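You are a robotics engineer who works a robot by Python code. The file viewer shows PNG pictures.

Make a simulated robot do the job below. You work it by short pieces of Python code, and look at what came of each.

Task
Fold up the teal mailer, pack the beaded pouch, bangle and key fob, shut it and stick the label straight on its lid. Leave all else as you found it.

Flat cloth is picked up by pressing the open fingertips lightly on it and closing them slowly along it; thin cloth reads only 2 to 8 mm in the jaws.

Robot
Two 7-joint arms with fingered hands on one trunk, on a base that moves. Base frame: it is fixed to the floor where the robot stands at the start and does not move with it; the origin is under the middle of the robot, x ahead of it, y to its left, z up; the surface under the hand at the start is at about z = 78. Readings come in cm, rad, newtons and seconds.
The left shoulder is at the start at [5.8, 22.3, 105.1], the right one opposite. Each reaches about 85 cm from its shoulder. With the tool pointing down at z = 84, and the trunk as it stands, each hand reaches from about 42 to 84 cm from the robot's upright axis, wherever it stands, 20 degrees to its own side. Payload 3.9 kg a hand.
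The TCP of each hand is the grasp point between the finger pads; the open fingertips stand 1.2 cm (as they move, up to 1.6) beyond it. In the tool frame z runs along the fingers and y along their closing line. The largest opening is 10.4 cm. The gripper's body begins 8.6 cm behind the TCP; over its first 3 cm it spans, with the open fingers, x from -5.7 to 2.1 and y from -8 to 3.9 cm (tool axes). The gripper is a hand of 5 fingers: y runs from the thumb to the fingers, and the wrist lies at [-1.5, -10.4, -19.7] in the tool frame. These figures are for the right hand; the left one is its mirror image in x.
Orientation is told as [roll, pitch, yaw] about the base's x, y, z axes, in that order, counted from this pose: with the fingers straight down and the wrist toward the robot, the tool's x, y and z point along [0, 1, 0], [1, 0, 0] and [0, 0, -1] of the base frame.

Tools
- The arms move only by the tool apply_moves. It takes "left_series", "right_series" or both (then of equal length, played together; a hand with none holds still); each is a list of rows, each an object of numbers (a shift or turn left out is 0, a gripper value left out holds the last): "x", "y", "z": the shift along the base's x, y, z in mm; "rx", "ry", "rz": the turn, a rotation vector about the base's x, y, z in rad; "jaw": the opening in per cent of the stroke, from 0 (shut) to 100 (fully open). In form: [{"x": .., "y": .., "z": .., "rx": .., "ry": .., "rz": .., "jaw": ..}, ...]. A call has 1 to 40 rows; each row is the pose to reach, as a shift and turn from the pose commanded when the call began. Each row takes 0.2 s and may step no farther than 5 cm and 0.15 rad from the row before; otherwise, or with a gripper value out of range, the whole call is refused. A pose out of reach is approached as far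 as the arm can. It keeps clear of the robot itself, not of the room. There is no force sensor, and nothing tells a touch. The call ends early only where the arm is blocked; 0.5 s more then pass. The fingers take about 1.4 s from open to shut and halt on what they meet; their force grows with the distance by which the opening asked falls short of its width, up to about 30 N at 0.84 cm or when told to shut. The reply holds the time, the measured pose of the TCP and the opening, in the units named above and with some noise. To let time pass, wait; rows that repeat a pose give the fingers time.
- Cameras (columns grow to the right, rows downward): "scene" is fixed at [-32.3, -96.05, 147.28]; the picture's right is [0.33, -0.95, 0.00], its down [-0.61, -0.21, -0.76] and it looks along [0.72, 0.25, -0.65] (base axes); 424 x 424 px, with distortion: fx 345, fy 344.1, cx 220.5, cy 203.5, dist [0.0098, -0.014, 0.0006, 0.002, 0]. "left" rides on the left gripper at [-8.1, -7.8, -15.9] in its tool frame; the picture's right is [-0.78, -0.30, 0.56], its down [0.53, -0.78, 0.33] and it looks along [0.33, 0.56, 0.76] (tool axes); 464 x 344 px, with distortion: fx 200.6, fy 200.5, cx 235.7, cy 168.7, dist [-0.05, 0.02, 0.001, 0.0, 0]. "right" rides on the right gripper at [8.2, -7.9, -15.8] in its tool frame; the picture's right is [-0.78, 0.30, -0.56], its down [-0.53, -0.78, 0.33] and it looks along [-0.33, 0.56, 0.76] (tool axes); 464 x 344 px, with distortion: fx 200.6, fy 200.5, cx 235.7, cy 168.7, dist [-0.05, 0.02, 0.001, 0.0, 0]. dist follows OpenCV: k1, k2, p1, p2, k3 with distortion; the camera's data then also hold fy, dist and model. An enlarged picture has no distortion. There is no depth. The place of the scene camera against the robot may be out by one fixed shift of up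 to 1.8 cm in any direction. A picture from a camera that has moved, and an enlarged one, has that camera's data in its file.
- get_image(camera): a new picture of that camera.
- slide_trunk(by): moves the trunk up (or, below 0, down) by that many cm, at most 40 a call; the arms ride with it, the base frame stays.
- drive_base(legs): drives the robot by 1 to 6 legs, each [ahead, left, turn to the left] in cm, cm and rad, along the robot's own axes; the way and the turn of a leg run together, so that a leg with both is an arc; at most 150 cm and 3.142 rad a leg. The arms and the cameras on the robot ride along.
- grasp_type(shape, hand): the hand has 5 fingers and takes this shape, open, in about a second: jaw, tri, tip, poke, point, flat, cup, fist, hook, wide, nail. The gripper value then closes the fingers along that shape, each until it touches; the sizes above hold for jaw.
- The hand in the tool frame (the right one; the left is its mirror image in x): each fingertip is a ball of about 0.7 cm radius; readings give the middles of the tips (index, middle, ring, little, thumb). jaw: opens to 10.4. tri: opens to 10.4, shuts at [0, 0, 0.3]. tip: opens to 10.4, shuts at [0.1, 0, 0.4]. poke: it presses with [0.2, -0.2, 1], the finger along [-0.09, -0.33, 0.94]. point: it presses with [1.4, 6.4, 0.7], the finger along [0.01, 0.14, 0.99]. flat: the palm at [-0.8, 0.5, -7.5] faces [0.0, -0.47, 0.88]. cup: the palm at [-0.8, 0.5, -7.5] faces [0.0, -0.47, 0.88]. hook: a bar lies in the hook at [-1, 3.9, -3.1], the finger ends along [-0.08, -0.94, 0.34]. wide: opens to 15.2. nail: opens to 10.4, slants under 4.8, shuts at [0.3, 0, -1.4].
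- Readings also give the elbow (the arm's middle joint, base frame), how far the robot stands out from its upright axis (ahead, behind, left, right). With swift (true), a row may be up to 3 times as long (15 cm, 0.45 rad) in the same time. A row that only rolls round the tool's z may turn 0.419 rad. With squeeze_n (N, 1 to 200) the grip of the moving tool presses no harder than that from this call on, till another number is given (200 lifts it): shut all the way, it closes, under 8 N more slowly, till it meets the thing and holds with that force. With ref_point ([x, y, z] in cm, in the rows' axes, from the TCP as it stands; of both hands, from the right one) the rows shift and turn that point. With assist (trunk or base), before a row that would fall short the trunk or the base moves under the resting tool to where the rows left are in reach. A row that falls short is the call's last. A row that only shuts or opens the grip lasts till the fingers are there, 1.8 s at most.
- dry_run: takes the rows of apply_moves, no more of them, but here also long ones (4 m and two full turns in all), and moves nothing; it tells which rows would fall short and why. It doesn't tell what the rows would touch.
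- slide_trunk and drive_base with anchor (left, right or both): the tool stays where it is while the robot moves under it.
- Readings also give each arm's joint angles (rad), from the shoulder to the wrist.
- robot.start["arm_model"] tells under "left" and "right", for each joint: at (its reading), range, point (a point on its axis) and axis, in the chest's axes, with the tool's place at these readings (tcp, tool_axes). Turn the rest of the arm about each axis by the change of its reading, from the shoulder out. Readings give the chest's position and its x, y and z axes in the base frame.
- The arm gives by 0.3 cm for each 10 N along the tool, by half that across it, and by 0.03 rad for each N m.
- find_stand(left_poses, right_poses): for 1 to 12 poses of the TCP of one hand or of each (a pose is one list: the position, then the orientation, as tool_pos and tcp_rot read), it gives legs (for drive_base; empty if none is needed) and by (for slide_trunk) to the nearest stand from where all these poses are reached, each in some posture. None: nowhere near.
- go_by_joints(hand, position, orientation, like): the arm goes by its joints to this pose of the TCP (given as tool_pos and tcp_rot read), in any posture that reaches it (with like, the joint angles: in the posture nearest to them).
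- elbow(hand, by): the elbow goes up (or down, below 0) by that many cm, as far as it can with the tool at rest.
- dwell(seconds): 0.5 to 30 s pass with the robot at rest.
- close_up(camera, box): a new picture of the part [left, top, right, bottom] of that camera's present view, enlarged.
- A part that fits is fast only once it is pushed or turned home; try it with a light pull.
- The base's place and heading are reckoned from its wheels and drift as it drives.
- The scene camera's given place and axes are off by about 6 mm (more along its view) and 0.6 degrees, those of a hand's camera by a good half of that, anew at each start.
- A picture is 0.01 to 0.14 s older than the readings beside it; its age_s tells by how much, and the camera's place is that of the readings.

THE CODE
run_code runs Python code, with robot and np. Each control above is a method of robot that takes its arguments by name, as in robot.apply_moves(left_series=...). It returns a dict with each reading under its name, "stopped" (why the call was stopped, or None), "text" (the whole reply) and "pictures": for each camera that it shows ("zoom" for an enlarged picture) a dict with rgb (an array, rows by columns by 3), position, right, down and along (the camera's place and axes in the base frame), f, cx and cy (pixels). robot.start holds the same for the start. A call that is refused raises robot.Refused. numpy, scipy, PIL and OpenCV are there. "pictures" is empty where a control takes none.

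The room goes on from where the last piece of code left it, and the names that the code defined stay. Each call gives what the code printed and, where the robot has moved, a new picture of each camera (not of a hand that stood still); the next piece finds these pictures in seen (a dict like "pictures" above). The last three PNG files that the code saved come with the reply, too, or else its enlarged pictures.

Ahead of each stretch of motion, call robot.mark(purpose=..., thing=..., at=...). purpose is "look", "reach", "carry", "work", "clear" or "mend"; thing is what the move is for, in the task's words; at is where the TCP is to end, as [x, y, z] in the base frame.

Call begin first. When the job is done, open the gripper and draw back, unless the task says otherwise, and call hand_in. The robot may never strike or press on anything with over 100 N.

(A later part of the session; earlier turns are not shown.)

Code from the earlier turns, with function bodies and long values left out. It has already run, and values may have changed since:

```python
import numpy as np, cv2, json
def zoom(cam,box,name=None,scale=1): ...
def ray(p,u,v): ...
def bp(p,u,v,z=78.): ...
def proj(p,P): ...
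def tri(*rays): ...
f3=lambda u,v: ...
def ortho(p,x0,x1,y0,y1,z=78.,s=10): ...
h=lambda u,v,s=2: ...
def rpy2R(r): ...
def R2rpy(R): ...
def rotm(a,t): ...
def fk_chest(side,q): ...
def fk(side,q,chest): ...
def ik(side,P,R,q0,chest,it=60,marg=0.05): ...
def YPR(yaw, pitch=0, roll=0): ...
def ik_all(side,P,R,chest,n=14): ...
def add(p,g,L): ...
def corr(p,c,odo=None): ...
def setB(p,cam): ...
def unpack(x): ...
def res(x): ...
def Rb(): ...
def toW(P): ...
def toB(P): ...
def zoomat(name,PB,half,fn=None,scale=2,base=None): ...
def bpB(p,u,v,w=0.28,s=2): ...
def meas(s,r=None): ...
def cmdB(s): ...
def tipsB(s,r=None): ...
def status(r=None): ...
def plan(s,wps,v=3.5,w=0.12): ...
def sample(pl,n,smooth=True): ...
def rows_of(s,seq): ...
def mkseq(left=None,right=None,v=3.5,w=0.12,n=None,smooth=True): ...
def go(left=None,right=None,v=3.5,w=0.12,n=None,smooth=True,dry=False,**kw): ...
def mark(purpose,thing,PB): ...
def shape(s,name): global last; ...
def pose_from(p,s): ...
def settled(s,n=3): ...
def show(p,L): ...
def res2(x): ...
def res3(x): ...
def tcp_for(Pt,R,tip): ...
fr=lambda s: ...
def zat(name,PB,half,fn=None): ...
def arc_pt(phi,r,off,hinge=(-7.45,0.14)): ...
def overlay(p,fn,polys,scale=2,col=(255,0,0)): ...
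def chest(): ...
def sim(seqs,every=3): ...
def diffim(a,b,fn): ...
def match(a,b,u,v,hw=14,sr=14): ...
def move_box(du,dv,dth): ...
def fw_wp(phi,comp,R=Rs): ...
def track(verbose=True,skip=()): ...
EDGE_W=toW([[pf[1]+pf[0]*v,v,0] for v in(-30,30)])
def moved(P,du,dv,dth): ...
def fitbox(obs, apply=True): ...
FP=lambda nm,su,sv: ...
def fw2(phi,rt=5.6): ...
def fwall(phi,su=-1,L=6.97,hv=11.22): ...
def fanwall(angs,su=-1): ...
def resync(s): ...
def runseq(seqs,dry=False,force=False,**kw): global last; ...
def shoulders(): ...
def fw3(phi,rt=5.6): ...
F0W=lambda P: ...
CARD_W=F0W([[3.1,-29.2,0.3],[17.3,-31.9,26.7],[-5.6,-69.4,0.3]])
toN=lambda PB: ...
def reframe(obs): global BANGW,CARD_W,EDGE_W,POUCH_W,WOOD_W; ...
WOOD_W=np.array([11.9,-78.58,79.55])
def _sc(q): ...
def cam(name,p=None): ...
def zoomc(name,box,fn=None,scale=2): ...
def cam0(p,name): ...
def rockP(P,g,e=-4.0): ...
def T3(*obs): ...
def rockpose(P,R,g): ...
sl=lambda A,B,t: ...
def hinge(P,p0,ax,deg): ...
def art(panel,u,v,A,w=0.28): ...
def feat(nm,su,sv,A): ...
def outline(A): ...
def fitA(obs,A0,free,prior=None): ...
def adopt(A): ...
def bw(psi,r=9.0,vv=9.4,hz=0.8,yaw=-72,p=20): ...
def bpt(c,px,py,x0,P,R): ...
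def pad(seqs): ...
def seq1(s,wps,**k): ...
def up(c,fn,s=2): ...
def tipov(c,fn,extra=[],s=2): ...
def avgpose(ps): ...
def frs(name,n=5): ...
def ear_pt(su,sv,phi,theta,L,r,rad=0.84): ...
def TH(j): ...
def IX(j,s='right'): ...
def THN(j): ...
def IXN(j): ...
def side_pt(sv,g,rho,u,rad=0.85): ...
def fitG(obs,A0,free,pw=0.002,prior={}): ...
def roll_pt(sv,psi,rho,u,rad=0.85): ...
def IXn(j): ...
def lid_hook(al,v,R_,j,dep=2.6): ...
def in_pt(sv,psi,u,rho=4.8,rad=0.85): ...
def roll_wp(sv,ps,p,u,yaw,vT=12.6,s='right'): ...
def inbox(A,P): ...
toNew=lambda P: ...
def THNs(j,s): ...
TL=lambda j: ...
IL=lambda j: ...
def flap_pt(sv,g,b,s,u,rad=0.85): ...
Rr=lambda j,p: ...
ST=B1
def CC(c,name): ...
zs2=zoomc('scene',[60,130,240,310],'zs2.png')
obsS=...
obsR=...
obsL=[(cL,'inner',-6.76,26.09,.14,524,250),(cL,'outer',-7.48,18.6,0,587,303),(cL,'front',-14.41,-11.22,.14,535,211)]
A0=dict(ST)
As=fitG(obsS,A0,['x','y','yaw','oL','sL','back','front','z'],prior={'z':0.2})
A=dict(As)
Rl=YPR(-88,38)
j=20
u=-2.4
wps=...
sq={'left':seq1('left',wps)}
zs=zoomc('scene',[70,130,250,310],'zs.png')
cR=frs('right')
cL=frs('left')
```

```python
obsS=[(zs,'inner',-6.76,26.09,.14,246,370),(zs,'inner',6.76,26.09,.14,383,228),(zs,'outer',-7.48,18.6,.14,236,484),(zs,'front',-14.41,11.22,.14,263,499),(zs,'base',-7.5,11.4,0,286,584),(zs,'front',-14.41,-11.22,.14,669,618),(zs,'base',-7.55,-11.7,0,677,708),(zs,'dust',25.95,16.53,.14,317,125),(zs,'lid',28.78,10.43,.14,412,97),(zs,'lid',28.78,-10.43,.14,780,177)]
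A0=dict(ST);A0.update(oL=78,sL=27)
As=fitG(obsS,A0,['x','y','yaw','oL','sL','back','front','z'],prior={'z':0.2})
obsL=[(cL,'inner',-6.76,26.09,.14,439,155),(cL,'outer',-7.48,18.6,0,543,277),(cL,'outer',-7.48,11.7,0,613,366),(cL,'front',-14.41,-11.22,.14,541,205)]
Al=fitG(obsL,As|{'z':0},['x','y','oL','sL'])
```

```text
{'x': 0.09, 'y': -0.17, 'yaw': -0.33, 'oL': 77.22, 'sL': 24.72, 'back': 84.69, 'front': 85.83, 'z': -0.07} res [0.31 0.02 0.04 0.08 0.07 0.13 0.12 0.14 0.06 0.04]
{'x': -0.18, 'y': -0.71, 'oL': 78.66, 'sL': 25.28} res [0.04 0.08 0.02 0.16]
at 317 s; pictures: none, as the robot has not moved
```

```python
Pr,Rr_,jr=cmdB('right');Pl,Rl_,jl=cmdB('left')
print(Pr,jr,Pl,jl)
rows_r=[(Pr+np.array([0,-0.25*t,-0.12*t]),Rr_,50-10*t) for t in(0.25,0.5,0.75,1,1)]
rows_l=[(Pl+np.array([0,-0.45*t,0]),Rl_,jl) for t in(0,0.3,0.6,1,1)]
mark('work','left side wall of the teal mailer',rows_l[-1][0])
r=runseq({'left':rows_l,'right':rows_r});status()
zs=zoomc('scene',[70,130,250,310],'zs.png');cR=frs('right');cL=frs('left');up(cR,'c1.png');up(cL,'c2.png')
```

```text
[-1.96  7.83  1.75] 50 [-1.86 14.8   4.49] 20.0
t 318.4 stopped None
left jaw tcpB [-1.77 14.59  4.53] meas-cmd [0.09 0.24 0.04] rot [-0.008, -0.004, 0.003] open 2.19 elbowB [-16.  61.   9.] q [ 0.25  0.61 -0.42  1.91  1.42 -0.64 -0.8 ]
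   tips tool [[-0.63, 1.78, 0.46], [1.06, 1.86, 0.45], [2.68, 1.86, -0.02], [4.29, 2.02, -1.11], [-0.03, -1.89, 0.34]] 
   tipsB [[-2.34, 12.89, 5.28], [-0.65, 12.89, 5.34], [0.96, 13.25, 5.72], [2.54, 13.86, 6.68], [-1.84, 15.86, 3.09]]
right jaw tcpB [-1.78  7.2   2.08] meas-cmd [ 0.18 -0.39  0.46] rot [0.015, -0.003, -0.01] open 3.61 elbowB [-30.  -4.  19.] q [ 1.07  0.06 -0.75  0.7  -1.5   1.68  1.47]
   tips tool [[0.63, 2.99, 0.37], [-1.1, 2.02, 0.25], [-2.64, 2.52, -0.04], [-4.25, 2.92, -1.15], [0.18, -1.96, 0.16]] 
   tipsB [[-2.44, 10.12, 2.8], [-0.7, 9.19, 2.57], [0.83, 9.57, 3.03], [2.44, 9.57, 4.21], [-1.93, 5.42, 1.24]]
right pos sd [0. 0. 0.] ang sd [0. 0. 0.]
left pos sd [0. 0. 0.] ang sd [0. 0. 0.]
at 319 s; pictures: scene, right, left, zs.png, c1.png, c2.png
```

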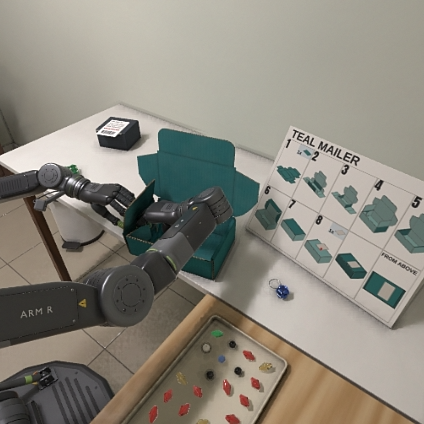

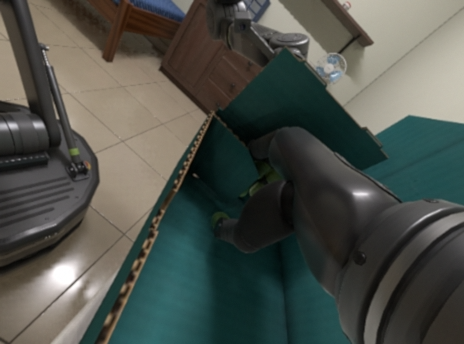

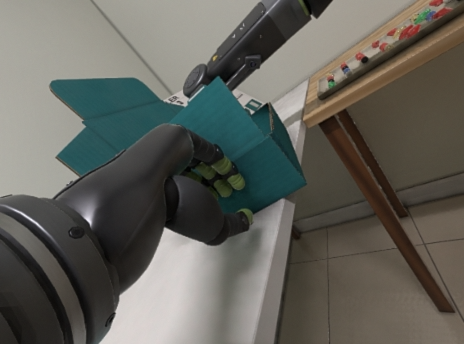

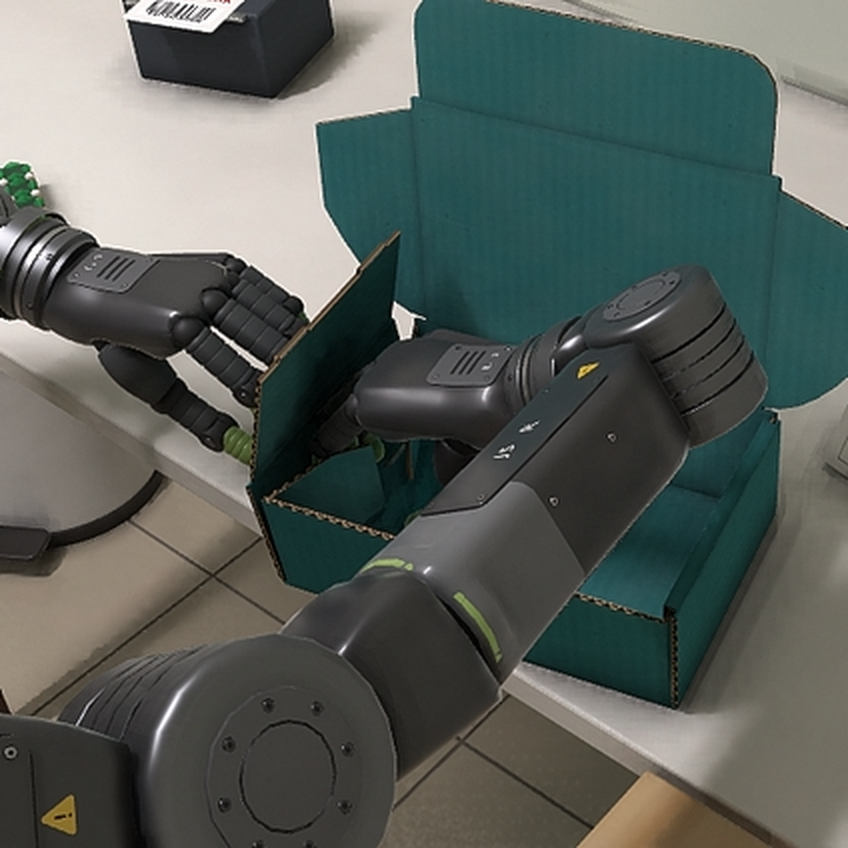

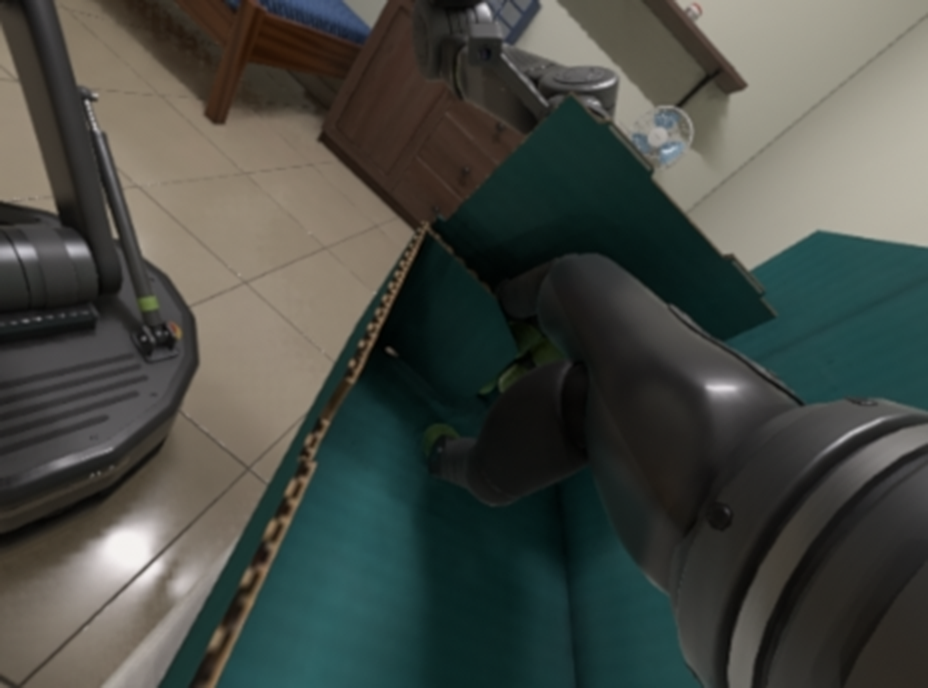

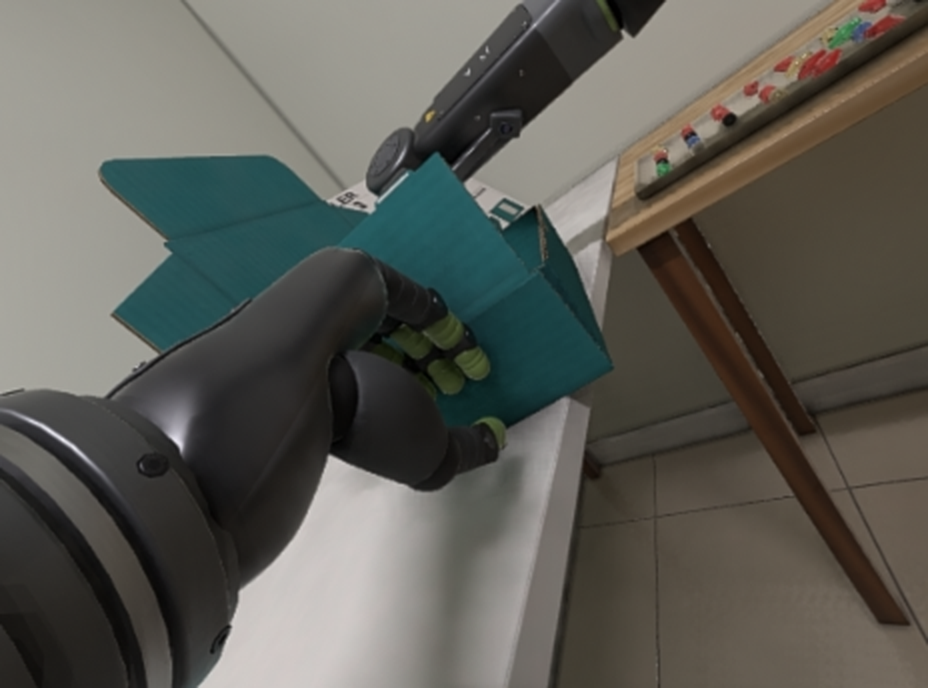

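```python
Rl=YPR(-88,38);u=-2.4
L=seq1('left',[(tcp_for([u,15.8,4.9],Rl,IX(20,'left')),Rl,20,1.0),(tcp_for([u,18.8,4.4],Rl,IX(20,'left')),Rl,20,1.0)])
Pr,Rr_,jr=cmdB('right');pT=Pr+Rr_@TH(40)
print(pT)
R1=YPR(90,20)
wps=[(tcp_for(pT+[0,0.3,0.3],R1,TH(62)),R1,62,0.5),(np.array([-1.6,9.2,7.6]),YPR(88,18),66,1.5),(np.array([-0.8,3,7.4]),YPR(55,10),70,2.0)]
Rq=seq1('right',wps)
Rq=[(Pr,Rr_,jr)]*(len(L)-2)+list(Rq)
sq=pad({'left':L,'right':Rq})
o=sim({'right':sq['right']},3);runseq(sq,dry=True)
for P,R,j in Rq: print(P.round(1),round(j),(P+R@TH(j)).round(1),(P+R@IX(j)).round(1))
```

```text
[-1.9   4.96  0.41]
right 0 tcp [-2.   7.6  1.6] elbow [-30.  -4.  19.] wrist [-0. -9. 17.] q [ 1.1  0.1 -0.8  0.7 -1.5  1.7  1.5] err 0.0
right 3 tcp [-2.   7.6  1.6] elbow [-30.  -4.  19.] wrist [-0. -9. 17.] q [ 1.1  0.1 -0.8  0.7 -1.5  1.7  1.5] err 0.0
right 6 tcp [-2.   7.9  1.6] elbow [-30.  -4.  19.] wrist [-0. -9. 17.] q [ 1.1  0.1 -0.8  0.7 -1.5  1.7  1.5] err 0.0
right 9 tcp [-1.9  9.   2.5] elbow [-31.  -4.  18.] wrist [-0. -8. 18.] q [ 1.   0.1 -0.8  0.8 -1.5  1.6  1.6] err 0.0
right 12 tcp [-1.6  9.2  7.5] elbow [-31.  -6.  19.] wrist [-1. -7. 23.] q [ 1.1  0.1 -0.7  1.  -1.5  1.7  1.7] err 0.0
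right 15 tcp [-1.3  7.3  7.6] elbow [-34.  -8.  17.] wrist [-4. -7. 24.] q [ 1.   0.2 -0.7  1.2 -1.6  1.5  2. ] err 0.0
right 18 tcp [-0.8  3.   7.4] elbow [-37. -10.  17.] wrist [-7. -9. 25.] q [ 1.   0.3 -0.7  1.4 -1.8  1.3  2.3] err 0.0
DRY 19 every row is in reach
[-2.   7.6  1.6] 40 [-1.9  5.   0.4] [-2.6 10.3  2.2]
[-2.   7.6  1.6] 40 [-1.9  5.   0.4] [-2.6 10.3  2.2]
[-2.   7.6  1.6] 40 [-1.9  5.   0.4] [-2.6 10.3  2.2]
[-2.   7.6  1.6] 40 [-1.9  5.   0.4] [-2.6 10.3  2.2]
[-2.   7.6  1.6] 40 [-1.9  5.   0.4] [-2.6 10.3  2.2]
[-2.   7.6  1.6] 40 [-1.9  5.   0.4] [-2.6 10.3  2.2]
[-2.   7.9  1.6] 43 [-1.9  5.1  0.4] [-2.6 10.8  2.3]
[-1.9  8.4  1.8] 50 [-1.9  5.3  0.4] [-2.6 11.7  2.6]
[-1.9  8.8  2.1] 57 [-1.9  5.4  0.6] [-2.5 12.4  3. ]
[-1.9  9.   2.5] 62 [-1.9  5.3  0.9] [-2.5 12.8  3.5]
[-1.8  9.1  4. ] 63 [-1.9  5.3  2.4] [-2.4 13.   5. ]
[-1.7  9.2  6.1] 65 [-1.8  5.3  4.5] [-2.3 13.1  7. ]
[-1.6  9.2  7.5] 66 [-1.8  5.3  5.9] [-2.1 13.2  8.4]
[-1.5  9.1  7.6] 66 [-2.   5.1  6.1] [-1.7 13.2  8.5]
[-1.4  8.4  7.6] 67 [-2.3  4.4  6.2] [-1.1 12.6  8.4]
[-1.3  7.3  7.6] 68 [-2.6  3.3  6.3] [-0.4 11.4  8.2]
[-1.1  5.7  7.5] 69 [-2.9  1.9  6.4] [0.2 9.9 8.1]
[-0.9  4.   7.5] 70 [-3.2  0.3  6.4] [0.9 7.9 7.9]
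[-0.8  3.   7.4] 70 [-3.3 -0.5  6.4] [1.2 6.9 7.8]
at 319 s; pictures: scene
```

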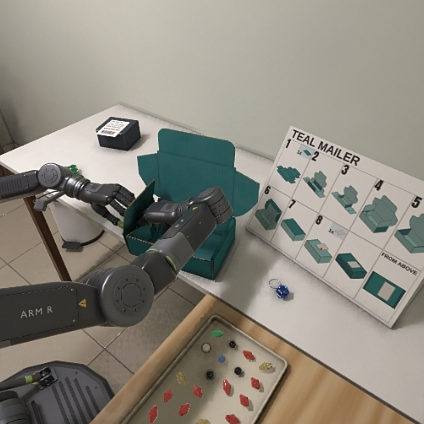

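```python
am=robot.start['arm_model']
for s in('left','right'):
    print(s,[np.round(j['range'],2).tolist() for j in (am[s]['joints'] if 'joints' in am[s] else am[s]) if isinstance(j,dict)] if not isinstance(am[s],dict) or 'joints' in am[s] else list(am[s].keys()))
for yaw in (0,15,30):
    wps2=wps+[(np.array([-0.3,-3.8,4.5]),YPR(yaw,0),85,2.0),(np.array([-0.3,-3.8,0.7]),YPR(yaw,0),85,1.0)]
    q2=seq1('right',wps2);o=sim({'right':q2},7)
```

```text
left ['at', 'range', 'point', 'axis', 'slides', 'tcp', 'tool_axes']
right ['at', 'range', 'point', 'axis', 'slides', 'tcp', 'tool_axes']
right 0 tcp [-2.   7.9  1.6] elbow [-30.  -4.  19.] wrist [-0. -9. 17.] q [ 1.1  0.1 -0.8  0.7 -1.5  1.7  1.5] err 0.0
right 7 tcp [-1.5  8.9  7.6] elbow [-32.  -6.  18.] wrist [-2. -7. 23.] q [ 1.   0.1 -0.7  1.1 -1.5  1.6  1.8] err 0.0
right 14 tcp [-0.6  0.1  6.9] elbow [-39. -11.  16.] wrist [-10.  -9.  25.] q [ 0.9  0.4 -0.7  1.5 -1.9  1.3  2.6] err 0.0
right 21 tcp [-0.3 -3.8  3.5] elbow [-37.  -0.  10.] wrist [-11.  -5.  23.] q [ 0.7  0.  -0.3  1.6 -2.8  1.5  3. ] err 0.0
right 24 tcp [-0.3 -3.8  0.7] elbow [-38.   0.   9.] wrist [-11.  -5.  20.] q [ 0.6  0.  -0.3  1.5 -2.8  1.4  3. ] err 0.0
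right 0 tcp [-2.   7.9  1.6] elbow [-30.  -4.  19.] wrist [-0. -9. 17.] q [ 1.1  0.1 -0.8  0.7 -1.5  1.7  1.5] err 0.0
right 7 tcp [-1.5  9.   7.6] elbow [-32.  -6.  19.] wrist [-2. -7. 23.] q [ 1.   0.1 -0.7  1.1 -1.5  1.6  1.8] err 0.0
right 14 tcp [-0.5 -0.6  6.6] elbow [-38. -11.  17.] wrist [ -9. -10.  25.] q [ 0.9  0.4 -0.7  1.4 -1.9  1.3  2.6] err 0.0
right 21 tcp [-0.3 -3.8  1.3] elbow [-39.  -9.  14.] wrist [-10.  -8.  21.] q [ 0.8  0.3 -0.7  1.4 -2.3  1.2  3. ] err 0.0
right 22 tcp [-0.3 -3.8  0.7] elbow [-40.  -9.  14.] wrist [-10.  -8.  20.] q [ 0.8  0.3 -0.7  1.4 -2.3  1.2  3. ] err 0.0
right 0 tcp [-2.   7.9  1.6] elbow [-30.  -4.  19.] wrist [-0. -9. 17.] q [ 1.1  0.1 -0.8  0.7 -1.5  1.7  1.5] err 0.0
right 7 tcp [-1.5  9.   7.6] elbow [-32.  -6.  19.] wrist [-2. -7. 23.] q [ 1.   0.1 -0.7  1.1 -1.5  1.6  1.8] err 0.0
right 14 tcp [-0.4 -2.1  5.9] elbow [-38. -11.  17.] wrist [ -8. -11.  25.] q [ 1.   0.4 -0.7  1.4 -1.9  1.3  2.5] err 0.0
right 20 tcp [-0.3 -3.8  0.7] elbow [-39. -11.  16.] wrist [ -9. -10.  20.] q [ 0.9  0.4 -0.8  1.3 -2.1  1.2  2.6] err 0.0
at 319 s; pictures: none, as the robot has not moved
```

```python
print(np.round(am['right']['range'],2).tolist(),np.round(am['left']['range'],2).tolist())
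wps=[(tcp_for(pT+[0,0.3,0.3],R1,TH(62)),R1,62,0.5),(np.array([-1.6,9.2,7.6]),YPR(88,18),66,1.5),(np.array([-1.2,1.0,7.2]),YPR(52,8),72,2.0)]
Rq=[(Pr,Rr_,jr)]*(len(L)-2)+list(seq1('right',wps))
sq=pad({'left':L,'right':Rq})
mark('reach','base of the teal mailer (to hold it)',[-1.2,-4.8,0.7])
r=runseq(sq);status()
zs=zoomc('scene',[70,130,250,310],'zs.png');cR=frs('right');cL=frs('left');up(cR,'c1.png');up(cL,'c2.png')
```

```text
[[-1.15, 2.97], [-0.4, 2.57], [-2.57, 2.57], [0.03, 2.51], [-2.86, 2.86], [-2.01, 2.01], [-3.0, 3.0]] [[-1.15, 2.97], [-0.4, 2.57], [-2.57, 2.57], [0.03, 2.51], [-2.86, 2.86], [-2.01, 2.01], [-3.0, 3.0]]
t 323.6 stopped None
left jaw tcpB [-1.86 20.33  3.65] meas-cmd [-0.   -0.09  0.03] rot [0.0, -0.002, -0.001] open 2.15 elbowB [-18.  66.  11.] q [ 0.09  0.72 -0.3   1.96  1.64 -0.65 -0.98]
   tips tool [[-0.63, 1.78, 0.46], [1.07, 1.83, 0.44], [2.68, 1.86, -0.02], [4.29, 2.02, -1.11], [-0.03, -1.89, 0.34]] 
   tipsB [[-2.43, 18.62, 4.39], [-0.73, 18.65, 4.44], [0.87, 18.97, 4.82], [2.45, 19.57, 5.78], [-1.93, 21.61, 2.22]]
right jaw tcpB [-1.06  1.06  7.1 ] meas-cmd [ 0.14  0.06 -0.1 ] rot [0.002, -0.001, -0.002] open 7.48 elbowB [-37. -11.  17.] q [ 0.97  0.35 -0.74  1.36 -1.77  1.33  2.34]
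   tips tool [[0.64, 4.37, 0.41], [-1.13, 4.4, 0.36], [-2.8, 4.52, -0.02], [-4.38, 4.58, -1.32], [-0.07, -4.45, 0.3]] 
   tipsB [[1.15, 4.91, 7.32], [2.55, 3.83, 7.37], [3.91, 2.85, 7.76], [5.08, 1.78, 9.05], [-3.69, -2.41, 6.18]]
right pos sd [0. 0. 0.] ang sd [0. 0. 0.]
left pos sd [0. 0. 0.] ang sd [0. 0. 0.]
at 324 s; pictures: scene, right, left, zs.png, c1.png, c2.png
```

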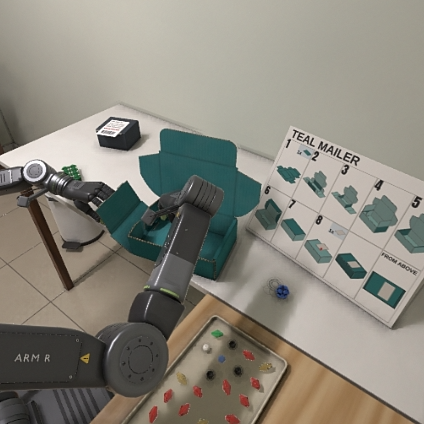

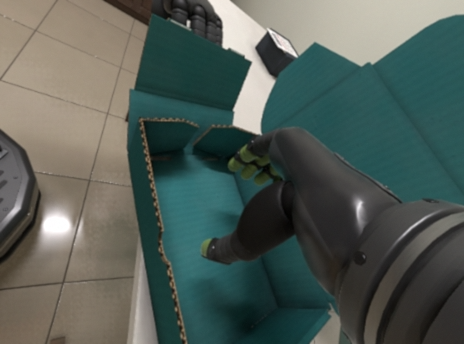

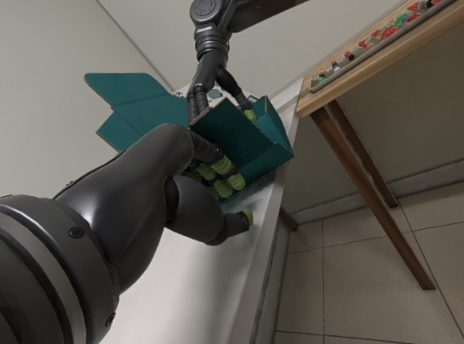

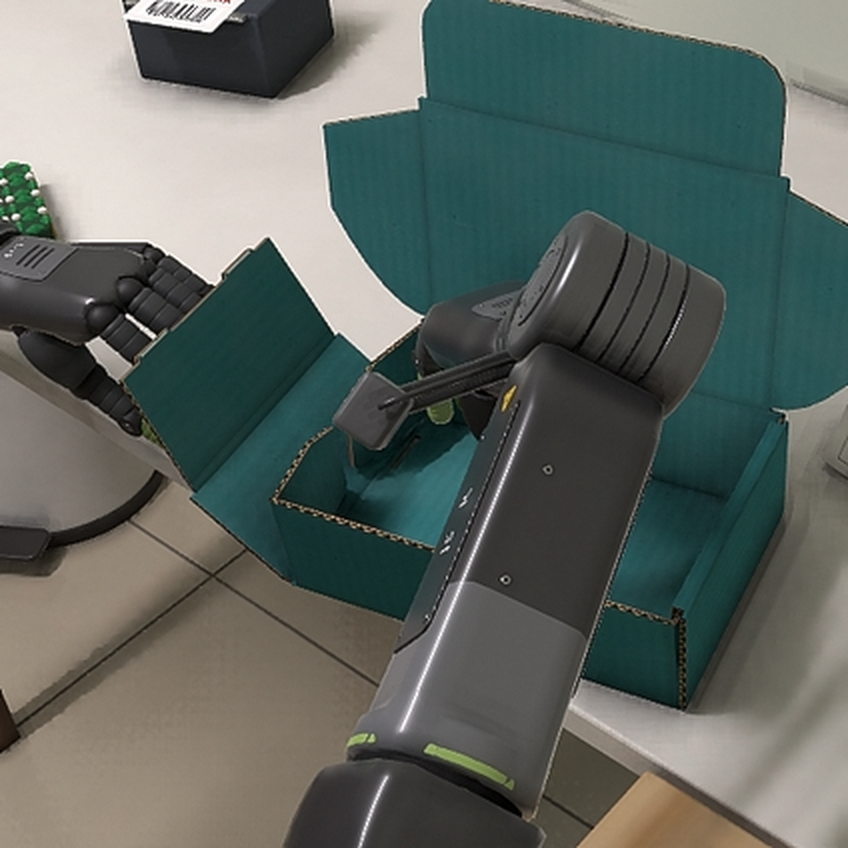

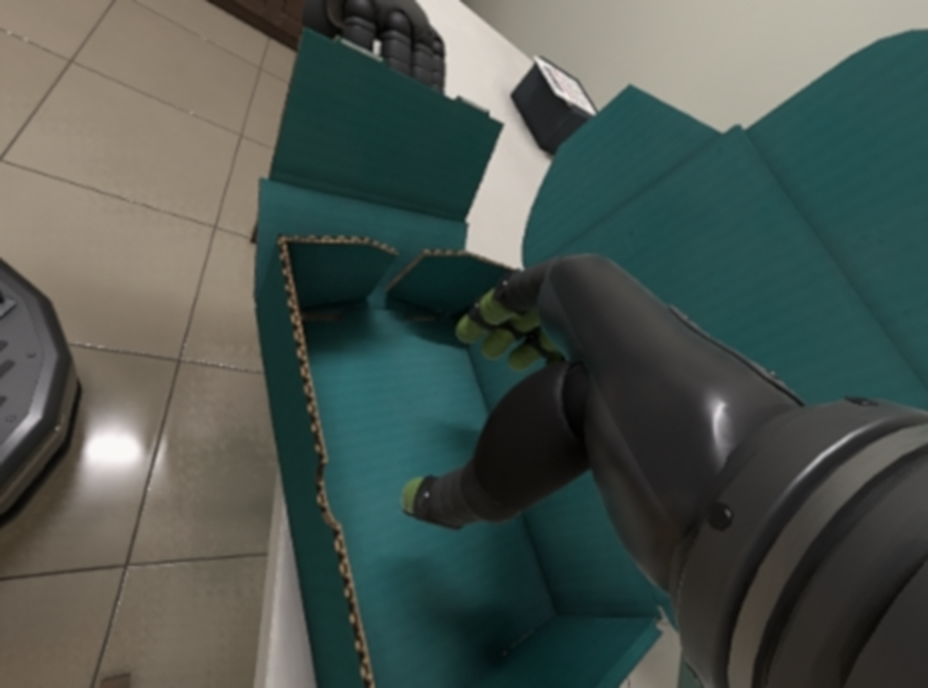

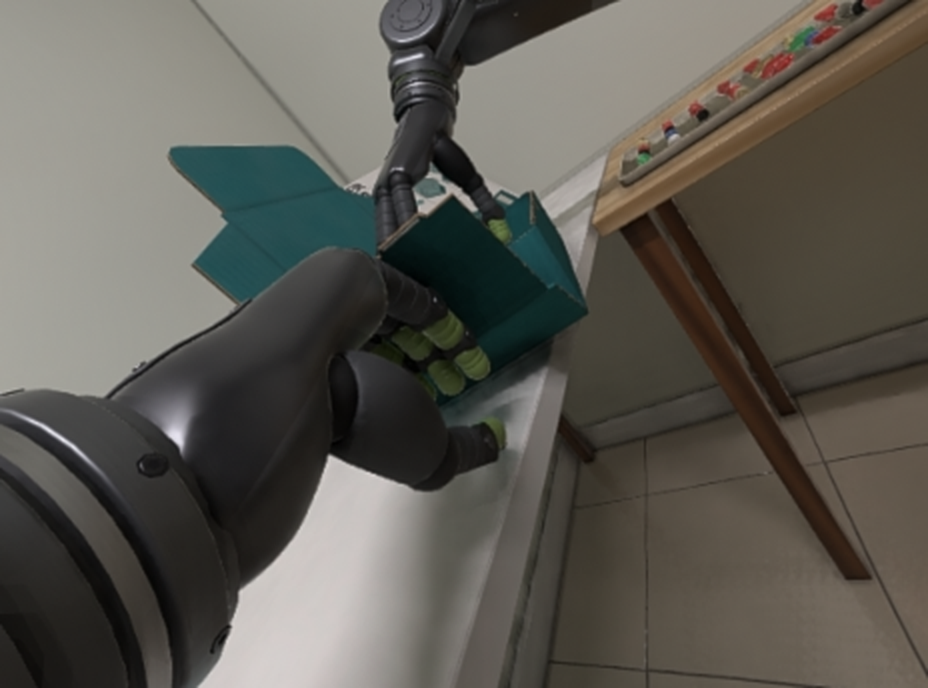

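```python
obsS=[(zs,'inner',-6.76,26.09,.14,123,379),(zs,'inner',6.76,26.09,.14,270,236),(zs,'outer',-7.48,18.6,.14,191,497),(zs,'outer',7.48,18.6,.14,340,334),(zs,'front',-14.41,11.22,.14,273,500),(zs,'base',-7.5,11.4,0,295,585),(zs,'front',-14.41,-11.22,.14,677,619),(zs,'base',-7.55,-11.7,0,685,709),(zs,'dust',25.95,16.53,.14,323,125),(zs,'lid',28.78,10.43,.14,419,97),(zs,'lid',28.78,-10.43,.14,789,178)]
A0=dict(ST);A0.update(oL=41,sL=25)
As=fitG(obsS,A0,['x','y','yaw','oL','sL','back','front','z'],prior={'z':0.2})
obsL=[(cL,'inner',-6.76,26.09,.14,453,194),(cL,'outer',-7.48,18.6,0,588,313),(cL,'front',-14.41,-11.22,.14,532,191)]
obsR=[(cR,'inner',-6.76,26.09,.14,303,28),(cR,'inner',6.76,26.09,.14,503,124),(cR,'outer',-7.48,18.6,.28,260,178),(cR,'outer',7.48,18.6,.28,468,223),(cR,'front',-14.41,11.22,.14,281,238),(cR,'dust',25.95,16.53,.28,631,86),(cR,'lid',28.78,10.43,.28,740,125),(cR,'base',7.28,-10.7,.28,555,615)]
Ar=fitG(obsR,As|{'z':0},['x','y','yaw','oL','sL'])
Aa=fitG(obsS+obsR,As|{'z':0},['x','y','yaw','oL','sL','back'])
```

```text
{'x': 0.12, 'y': -0.64, 'yaw': -0.33, 'oL': 41.12, 'sL': 24.76, 'back': 84.77, 'front': 86.38, 'z': -0.03} res [0.08 0.07 0.09 0.11 0.1  0.01 0.05 0.16 0.09 0.07 0.04]
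{'x': 0.01, 'y': -1.1, 'yaw': -0.25, 'oL': 41.59, 'sL': 22.41} res [0.08 0.04 0.1  0.17 0.1  0.22 0.4  0.1 ]
{'x': 0.06, 'y': -0.77, 'yaw': -0.58, 'oL': 40.27, 'sL': 24.94, 'back': 84.64} res [0.08 0.07 0.13 0.02 0.09 0.06 0.1  0.21 0.25 0.14 0.1  0.09 0.05 0.14 0.05 0.36 0.26 0.5  0.41]
at 324 s; pictures: none, as the robot has not moved
```

```python
A=dict(As);A.update(x=0.1,y=-0.7,yaw=-0.35,z=0);adopt(A);ST.update(oL=41,sL=24,back=84.7,front=86.3,feL=84,beL=84)
Rh=YPR(30,1)
Rq=seq1('right',[(np.array([-1.2,-4.8,3.8]),Rh,80,2.0),(np.array([-1.2,-4.8,0.68]),Rh,80,1.0)])
Rl=YPR(-88,38);u=-2.4
L=seq1('left',[(tcp_for(side_pt(1,48,6.3,u),Rl,IX(20,'left')),Rl,20,0.9),(tcp_for(side_pt(1,68,6.2,u),Rl,IX(20,'left')),Rl,20,0.8),(tcp_for(side_pt(1,88,6.1,u),Rl,IX(20,'left')),Rl,20,0.7)])
Pl,Rl_,jl=cmdB('left')
L=[(Pl,Rl_,jl)]*(len(Rq))+list(L)
sq=pad({'left':L,'right':Rq})
o=sim(sq,6)
mark('work','left side wall of the teal mailer',L[-1][0])
r=runseq(sq);status()
zs=zoomc('scene',[70,130,250,310],'zs.png');cR=frs('right');cL=frs('left');up(cR,'c1.png');up(cL,'c2.png')
```

```text
left 0 tcp [-2.1 21.1  3.6] elbow [-19.  66.  11.] wrist [-1. 42. 13.] q [ 0.1  0.7 -0.3  2.   1.6 -0.6 -1. ] err 0.0
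left 6 tcp [-2.1 21.1  3.6] elbow [-19.  66.  11.] wrist [-1. 42. 13.] q [ 0.1  0.7 -0.3  2.   1.6 -0.6 -1. ] err 0.0
left 12 tcp [-1.9 17.6  3.7] elbow [-17.  63.   9.] wrist [-1. 38. 13.] q [ 0.2  0.7 -0.4  1.9  1.5 -0.6 -0.9] err 0.0
left 18 tcp [-1.9 14.3  5.4] elbow [-16.  61.   9.] wrist [-1. 35. 15.] q [ 0.3  0.6 -0.4  1.9  1.4 -0.7 -0.7] err 0.0
right 0 tcp [-1.3  0.4  6.8] elbow [-38. -11.  17.] wrist [ -8. -10.  25.] q [ 1.   0.4 -0.7  1.4 -1.8  1.3  2.4] err 0.0
right 6 tcp [-1.2 -4.8  1.2] elbow [-40. -11.  16.] wrist [-10. -12.  21.] q [ 0.9  0.4 -0.8  1.3 -2.   1.2  2.6] err 0.0
right 12 tcp [-1.2 -4.8  0.7] elbow [-40. -11.  16.] wrist [-10. -12.  20.] q [ 0.9  0.4 -0.8  1.3 -2.   1.2  2.6] err 0.0
right 18 tcp [-1.2 -4.8  0.7] elbow [-40. -11.  16.] wrist [-10. -12.  20.] q [ 0.9  0.4 -0.8  1.3 -2.   1.2  2.6] err 0.0
t 328.6 stopped None
left jaw tcpB [-1.93 14.24  5.65] meas-cmd [-0.07 -0.04  0.23] rot [-0.005, -0.006, 0.007] open 2.12 elbowB [-16.  61.   9.] q [ 0.29  0.6  -0.44  1.92  1.38 -0.65 -0.74]
   tips tool [[-0.63, 1.78, 0.46], [1.02, 1.67, 0.32], [2.68, 1.86, -0.02], [4.29, 2.02, -1.11], [-0.03, -1.89, 0.34]] 
   tipsB [[-2.49, 12.53, 6.39], [-0.85, 12.77, 6.44], [0.8, 12.9, 6.84], [2.38, 13.52, 7.8], [-2.01, 15.51, 4.22]]
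right jaw tcpB [-1.05 -4.67  1.34] meas-cmd [0.15 0.13 0.66] rot [-0.005, -0.003, 0.001] open 8.29 elbowB [-40. -11.  16.] q [ 0.91  0.41 -0.78  1.34 -2.02  1.18  2.63]
   tips tool [[0.59, 4.59, 0.47], [-1.11, 4.8, 0.42], [-2.86, 4.94, 0.03], [-4.18, 4.97, -1.45], [0.04, -5.01, 0.33]] 
   tipsB [[2.64, -1.86, 0.95], [3.67, -3.23, 1.01], [4.66, -4.67, 1.42], [5.32, -5.81, 2.9], [-5.4, -7.15, 0.93]]
right pos sd [0. 0. 0.] ang sd [0. 0. 0.]
left pos sd [0. 0. 0.] ang sd [0. 0. 0.]
at 329 s; pictures: scene, right, left, zs.png, c1.png, c2.png
```

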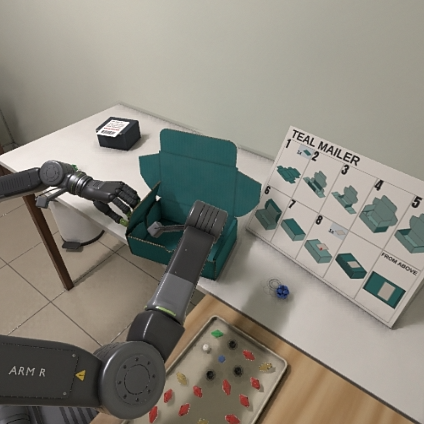

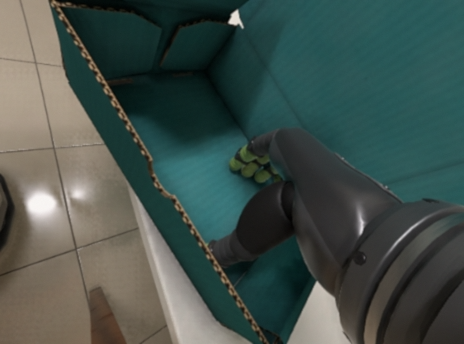

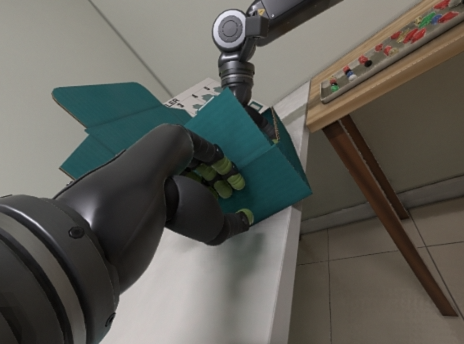

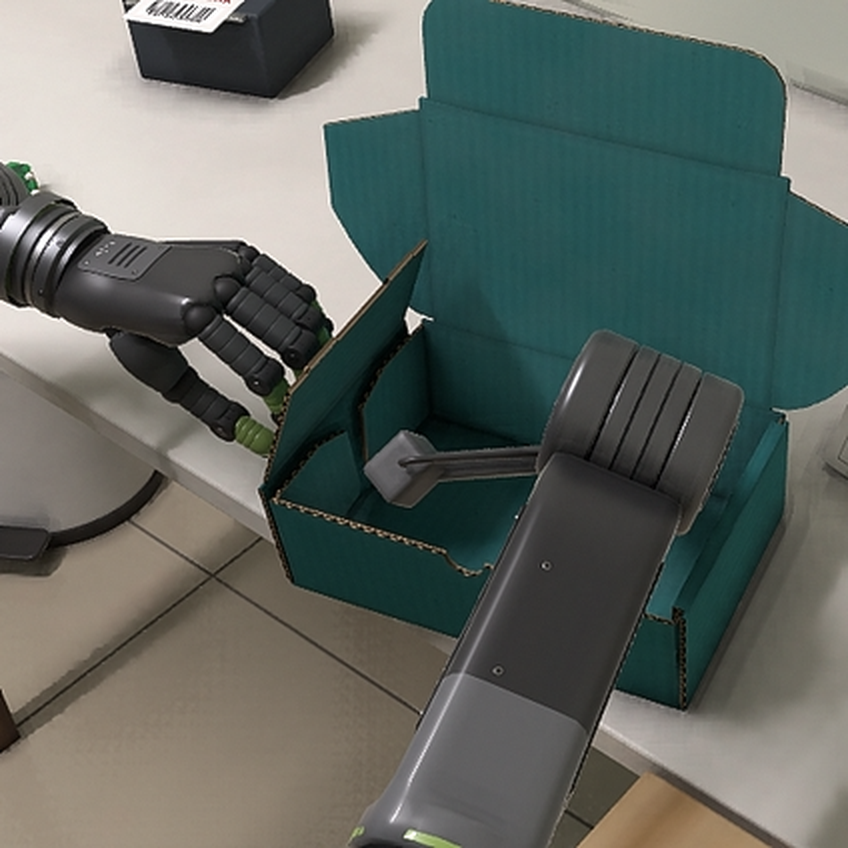

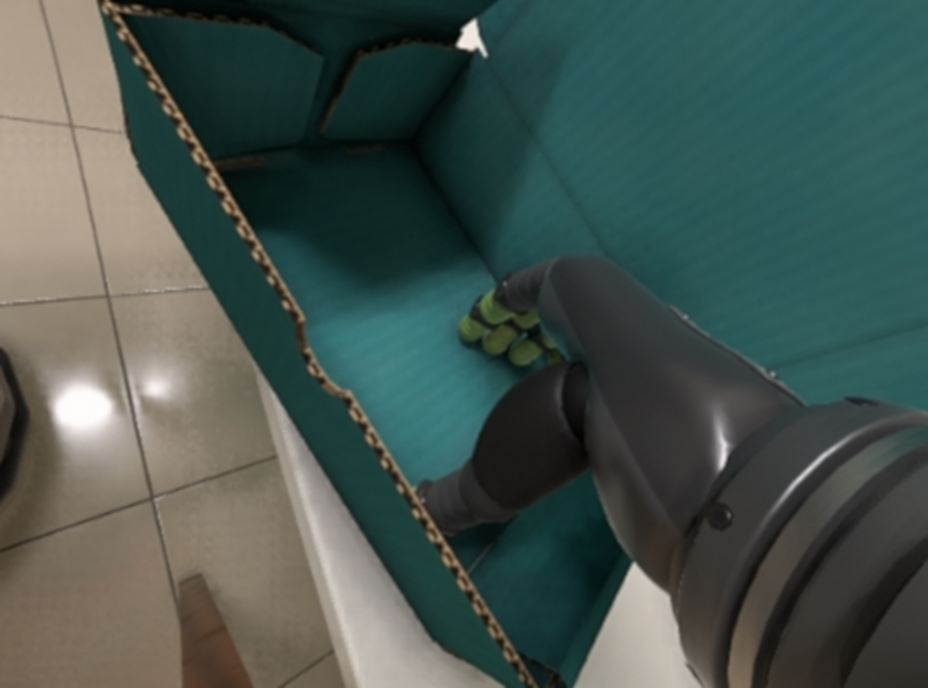

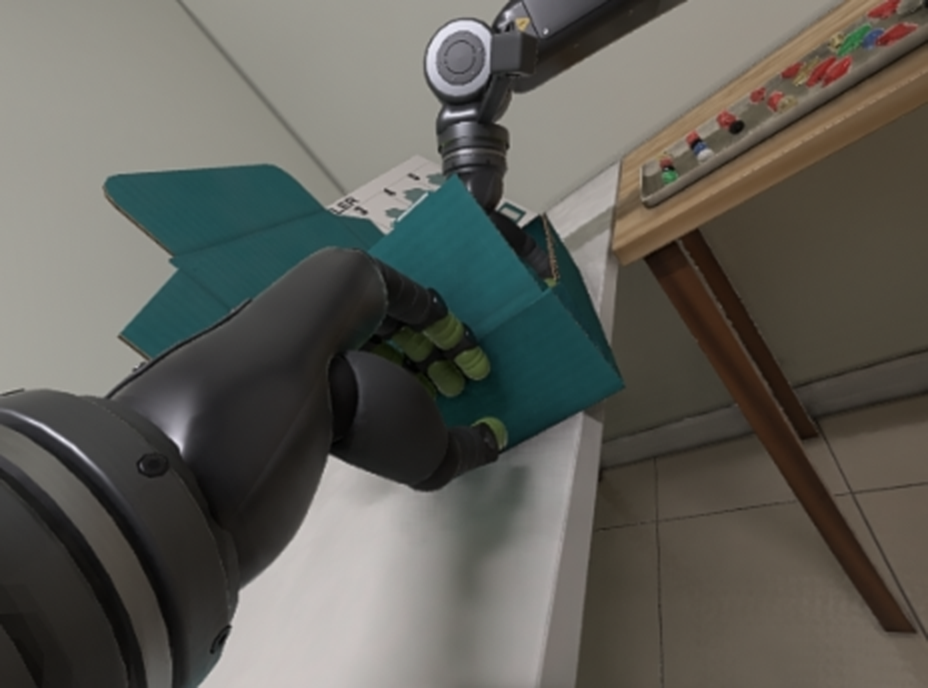

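```python
u=-1.75
R45=YPR(-89,45)
wps=[(tcp_for([-2.1,11.9,8.3],R45,IX(24,'left')),R45,24,0.8),(tcp_for([u,9.3,9.3],R45,IX(30,'left')),R45,30,0.8),roll_wp(1,90,20,u,-90,vT=12.5,s='left')]
L=seq1('left',wps)
for P,R,j in L: print(P.round(1),round(j),'thumb',(P+R@TH(j)).round(1),'index',(P+R@IX(j,'left')).round(1))
o=sim({'left':L},4)
mark('work','left inner wall of the teal mailer (roll it in)',L[-1][0])
r=runseq({'left':L});status()
zs=zoomc('scene',[70,130,250,310],'zs.png');cR=frs('right');cL=frs('left');up(cR,'c1.png');up(cL,'c2.png')
```

```text
[-1.8 14.2  5.9] 21 thumb [-1.8 15.5  4.5] index [-2.3 12.6  6.7]
[-1.7 14.   6.6] 22 thumb [-1.7 15.2  5.1] index [-2.2 12.3  7.6]
[-1.5 13.6  7.1] 24 thumb [-1.6 14.9  5.5] index [-2.1 11.9  8.2]
[-1.4 13.1  7.5] 26 thumb [-1.4 14.4  5.8] index [-2.  11.4  8.7]
[-1.3 12.3  7.8] 27 thumb [-1.3 13.7  6. ] index [-1.9 10.5  9. ]
[-1.2 11.5  7.9] 29 thumb [-1.2 13.   6.1] index [-1.8  9.7  9.2]
[-1.2 10.9  8. ] 33 thumb [-1.2 12.6  6.1] index [-1.7  8.9  9.3]
[-1.2 10.4  7.9] 38 thumb [-1.2 12.5  6. ] index [-1.7  8.   9.1]
[-1.2  9.9  7.7] 44 thumb [-1.2 12.5  5.9] index [-1.7  7.2  8.8]
[-1.2  9.5  7.4] 49 thumb [-1.2 12.5  5.8] index [-1.7  6.4  8.3]
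[-1.2  9.3  7.2] 52 thumb [-1.2 12.5  5.7] index [-1.8  6.   8. ]
left 0 tcp [-1.8 14.2  5.9] elbow [-16.  61.   9.] wrist [-1. 35. 14.] q [ 0.3  0.6 -0.4  1.9  1.4 -0.7 -0.8] err 0.0
left 4 tcp [-1.3 12.3  7.8] elbow [-16.  59.   8.] wrist [-0. 34. 14.] q [ 0.3  0.5 -0.4  1.9  1.5 -0.6 -0.9] err 0.0
left 8 tcp [-1.2  9.9  7.7] elbow [-11.  55.  11.] wrist [ 0. 29. 20.] q [ 0.5  0.5 -0.6  1.8  1.2 -0.8 -0.4] err 0.0
left 10 tcp [-1.2  9.3  7.2] elbow [-9. 53. 12.] wrist [ 0. 26. 22.] q [ 0.7  0.5 -0.7  1.8  1.1 -1.  -0.3] err 0.0
t 331.3 stopped None
left jaw tcpB [-1.17  9.19  7.3 ] meas-cmd [-0.02 -0.14  0.13] rot [-0.003, -0.001, 0.006] open 5.55 elbowB [-9. 53. 12.] q [ 0.66  0.49 -0.65  1.83  1.05 -1.   -0.3 ]
   tips tool [[-0.7, 3.37, 0.41], [1.06, 3.82, 0.43], [2.81, 3.4, 0.04], [4.33, 3.66, -1.23], [-0.07, -3.52, 0.28]] 
   tipsB [[-1.86, 5.88, 8.08], [-0.09, 5.46, 8.22], [1.65, 6.0, 8.44], [3.17, 6.2, 9.72], [-1.26, 12.4, 5.83]]
right jaw tcpB [-1.01 -4.68  1.32] meas-cmd [0.19 0.12 0.64] rot [-0.004, -0.004, 0.001] open 8.1 elbowB [-40. -11.  16.] q [ 0.91  0.41 -0.78  1.34 -2.02  1.18  2.63]
   tips tool [[0.62, 4.89, 0.35], [-1.11, 4.8, 0.42], [-2.86, 4.94, 0.03], [-4.18, 4.97, -1.45], [0.01, -4.91, 0.22]] 
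   tipsB [[2.92, -1.69, 1.06], [3.71, -3.24, 1.0], [4.7, -4.68, 1.41], [5.36, -5.82, 2.89], [-5.26, -7.13, 1.01]]
right pos sd [0. 0. 0.] ang sd [0. 0. 0.]
left pos sd [0. 0. 0.] ang sd [0. 0. 0.]
at 331 s; pictures: scene, left, zs.png, c1.png, c2.png
```

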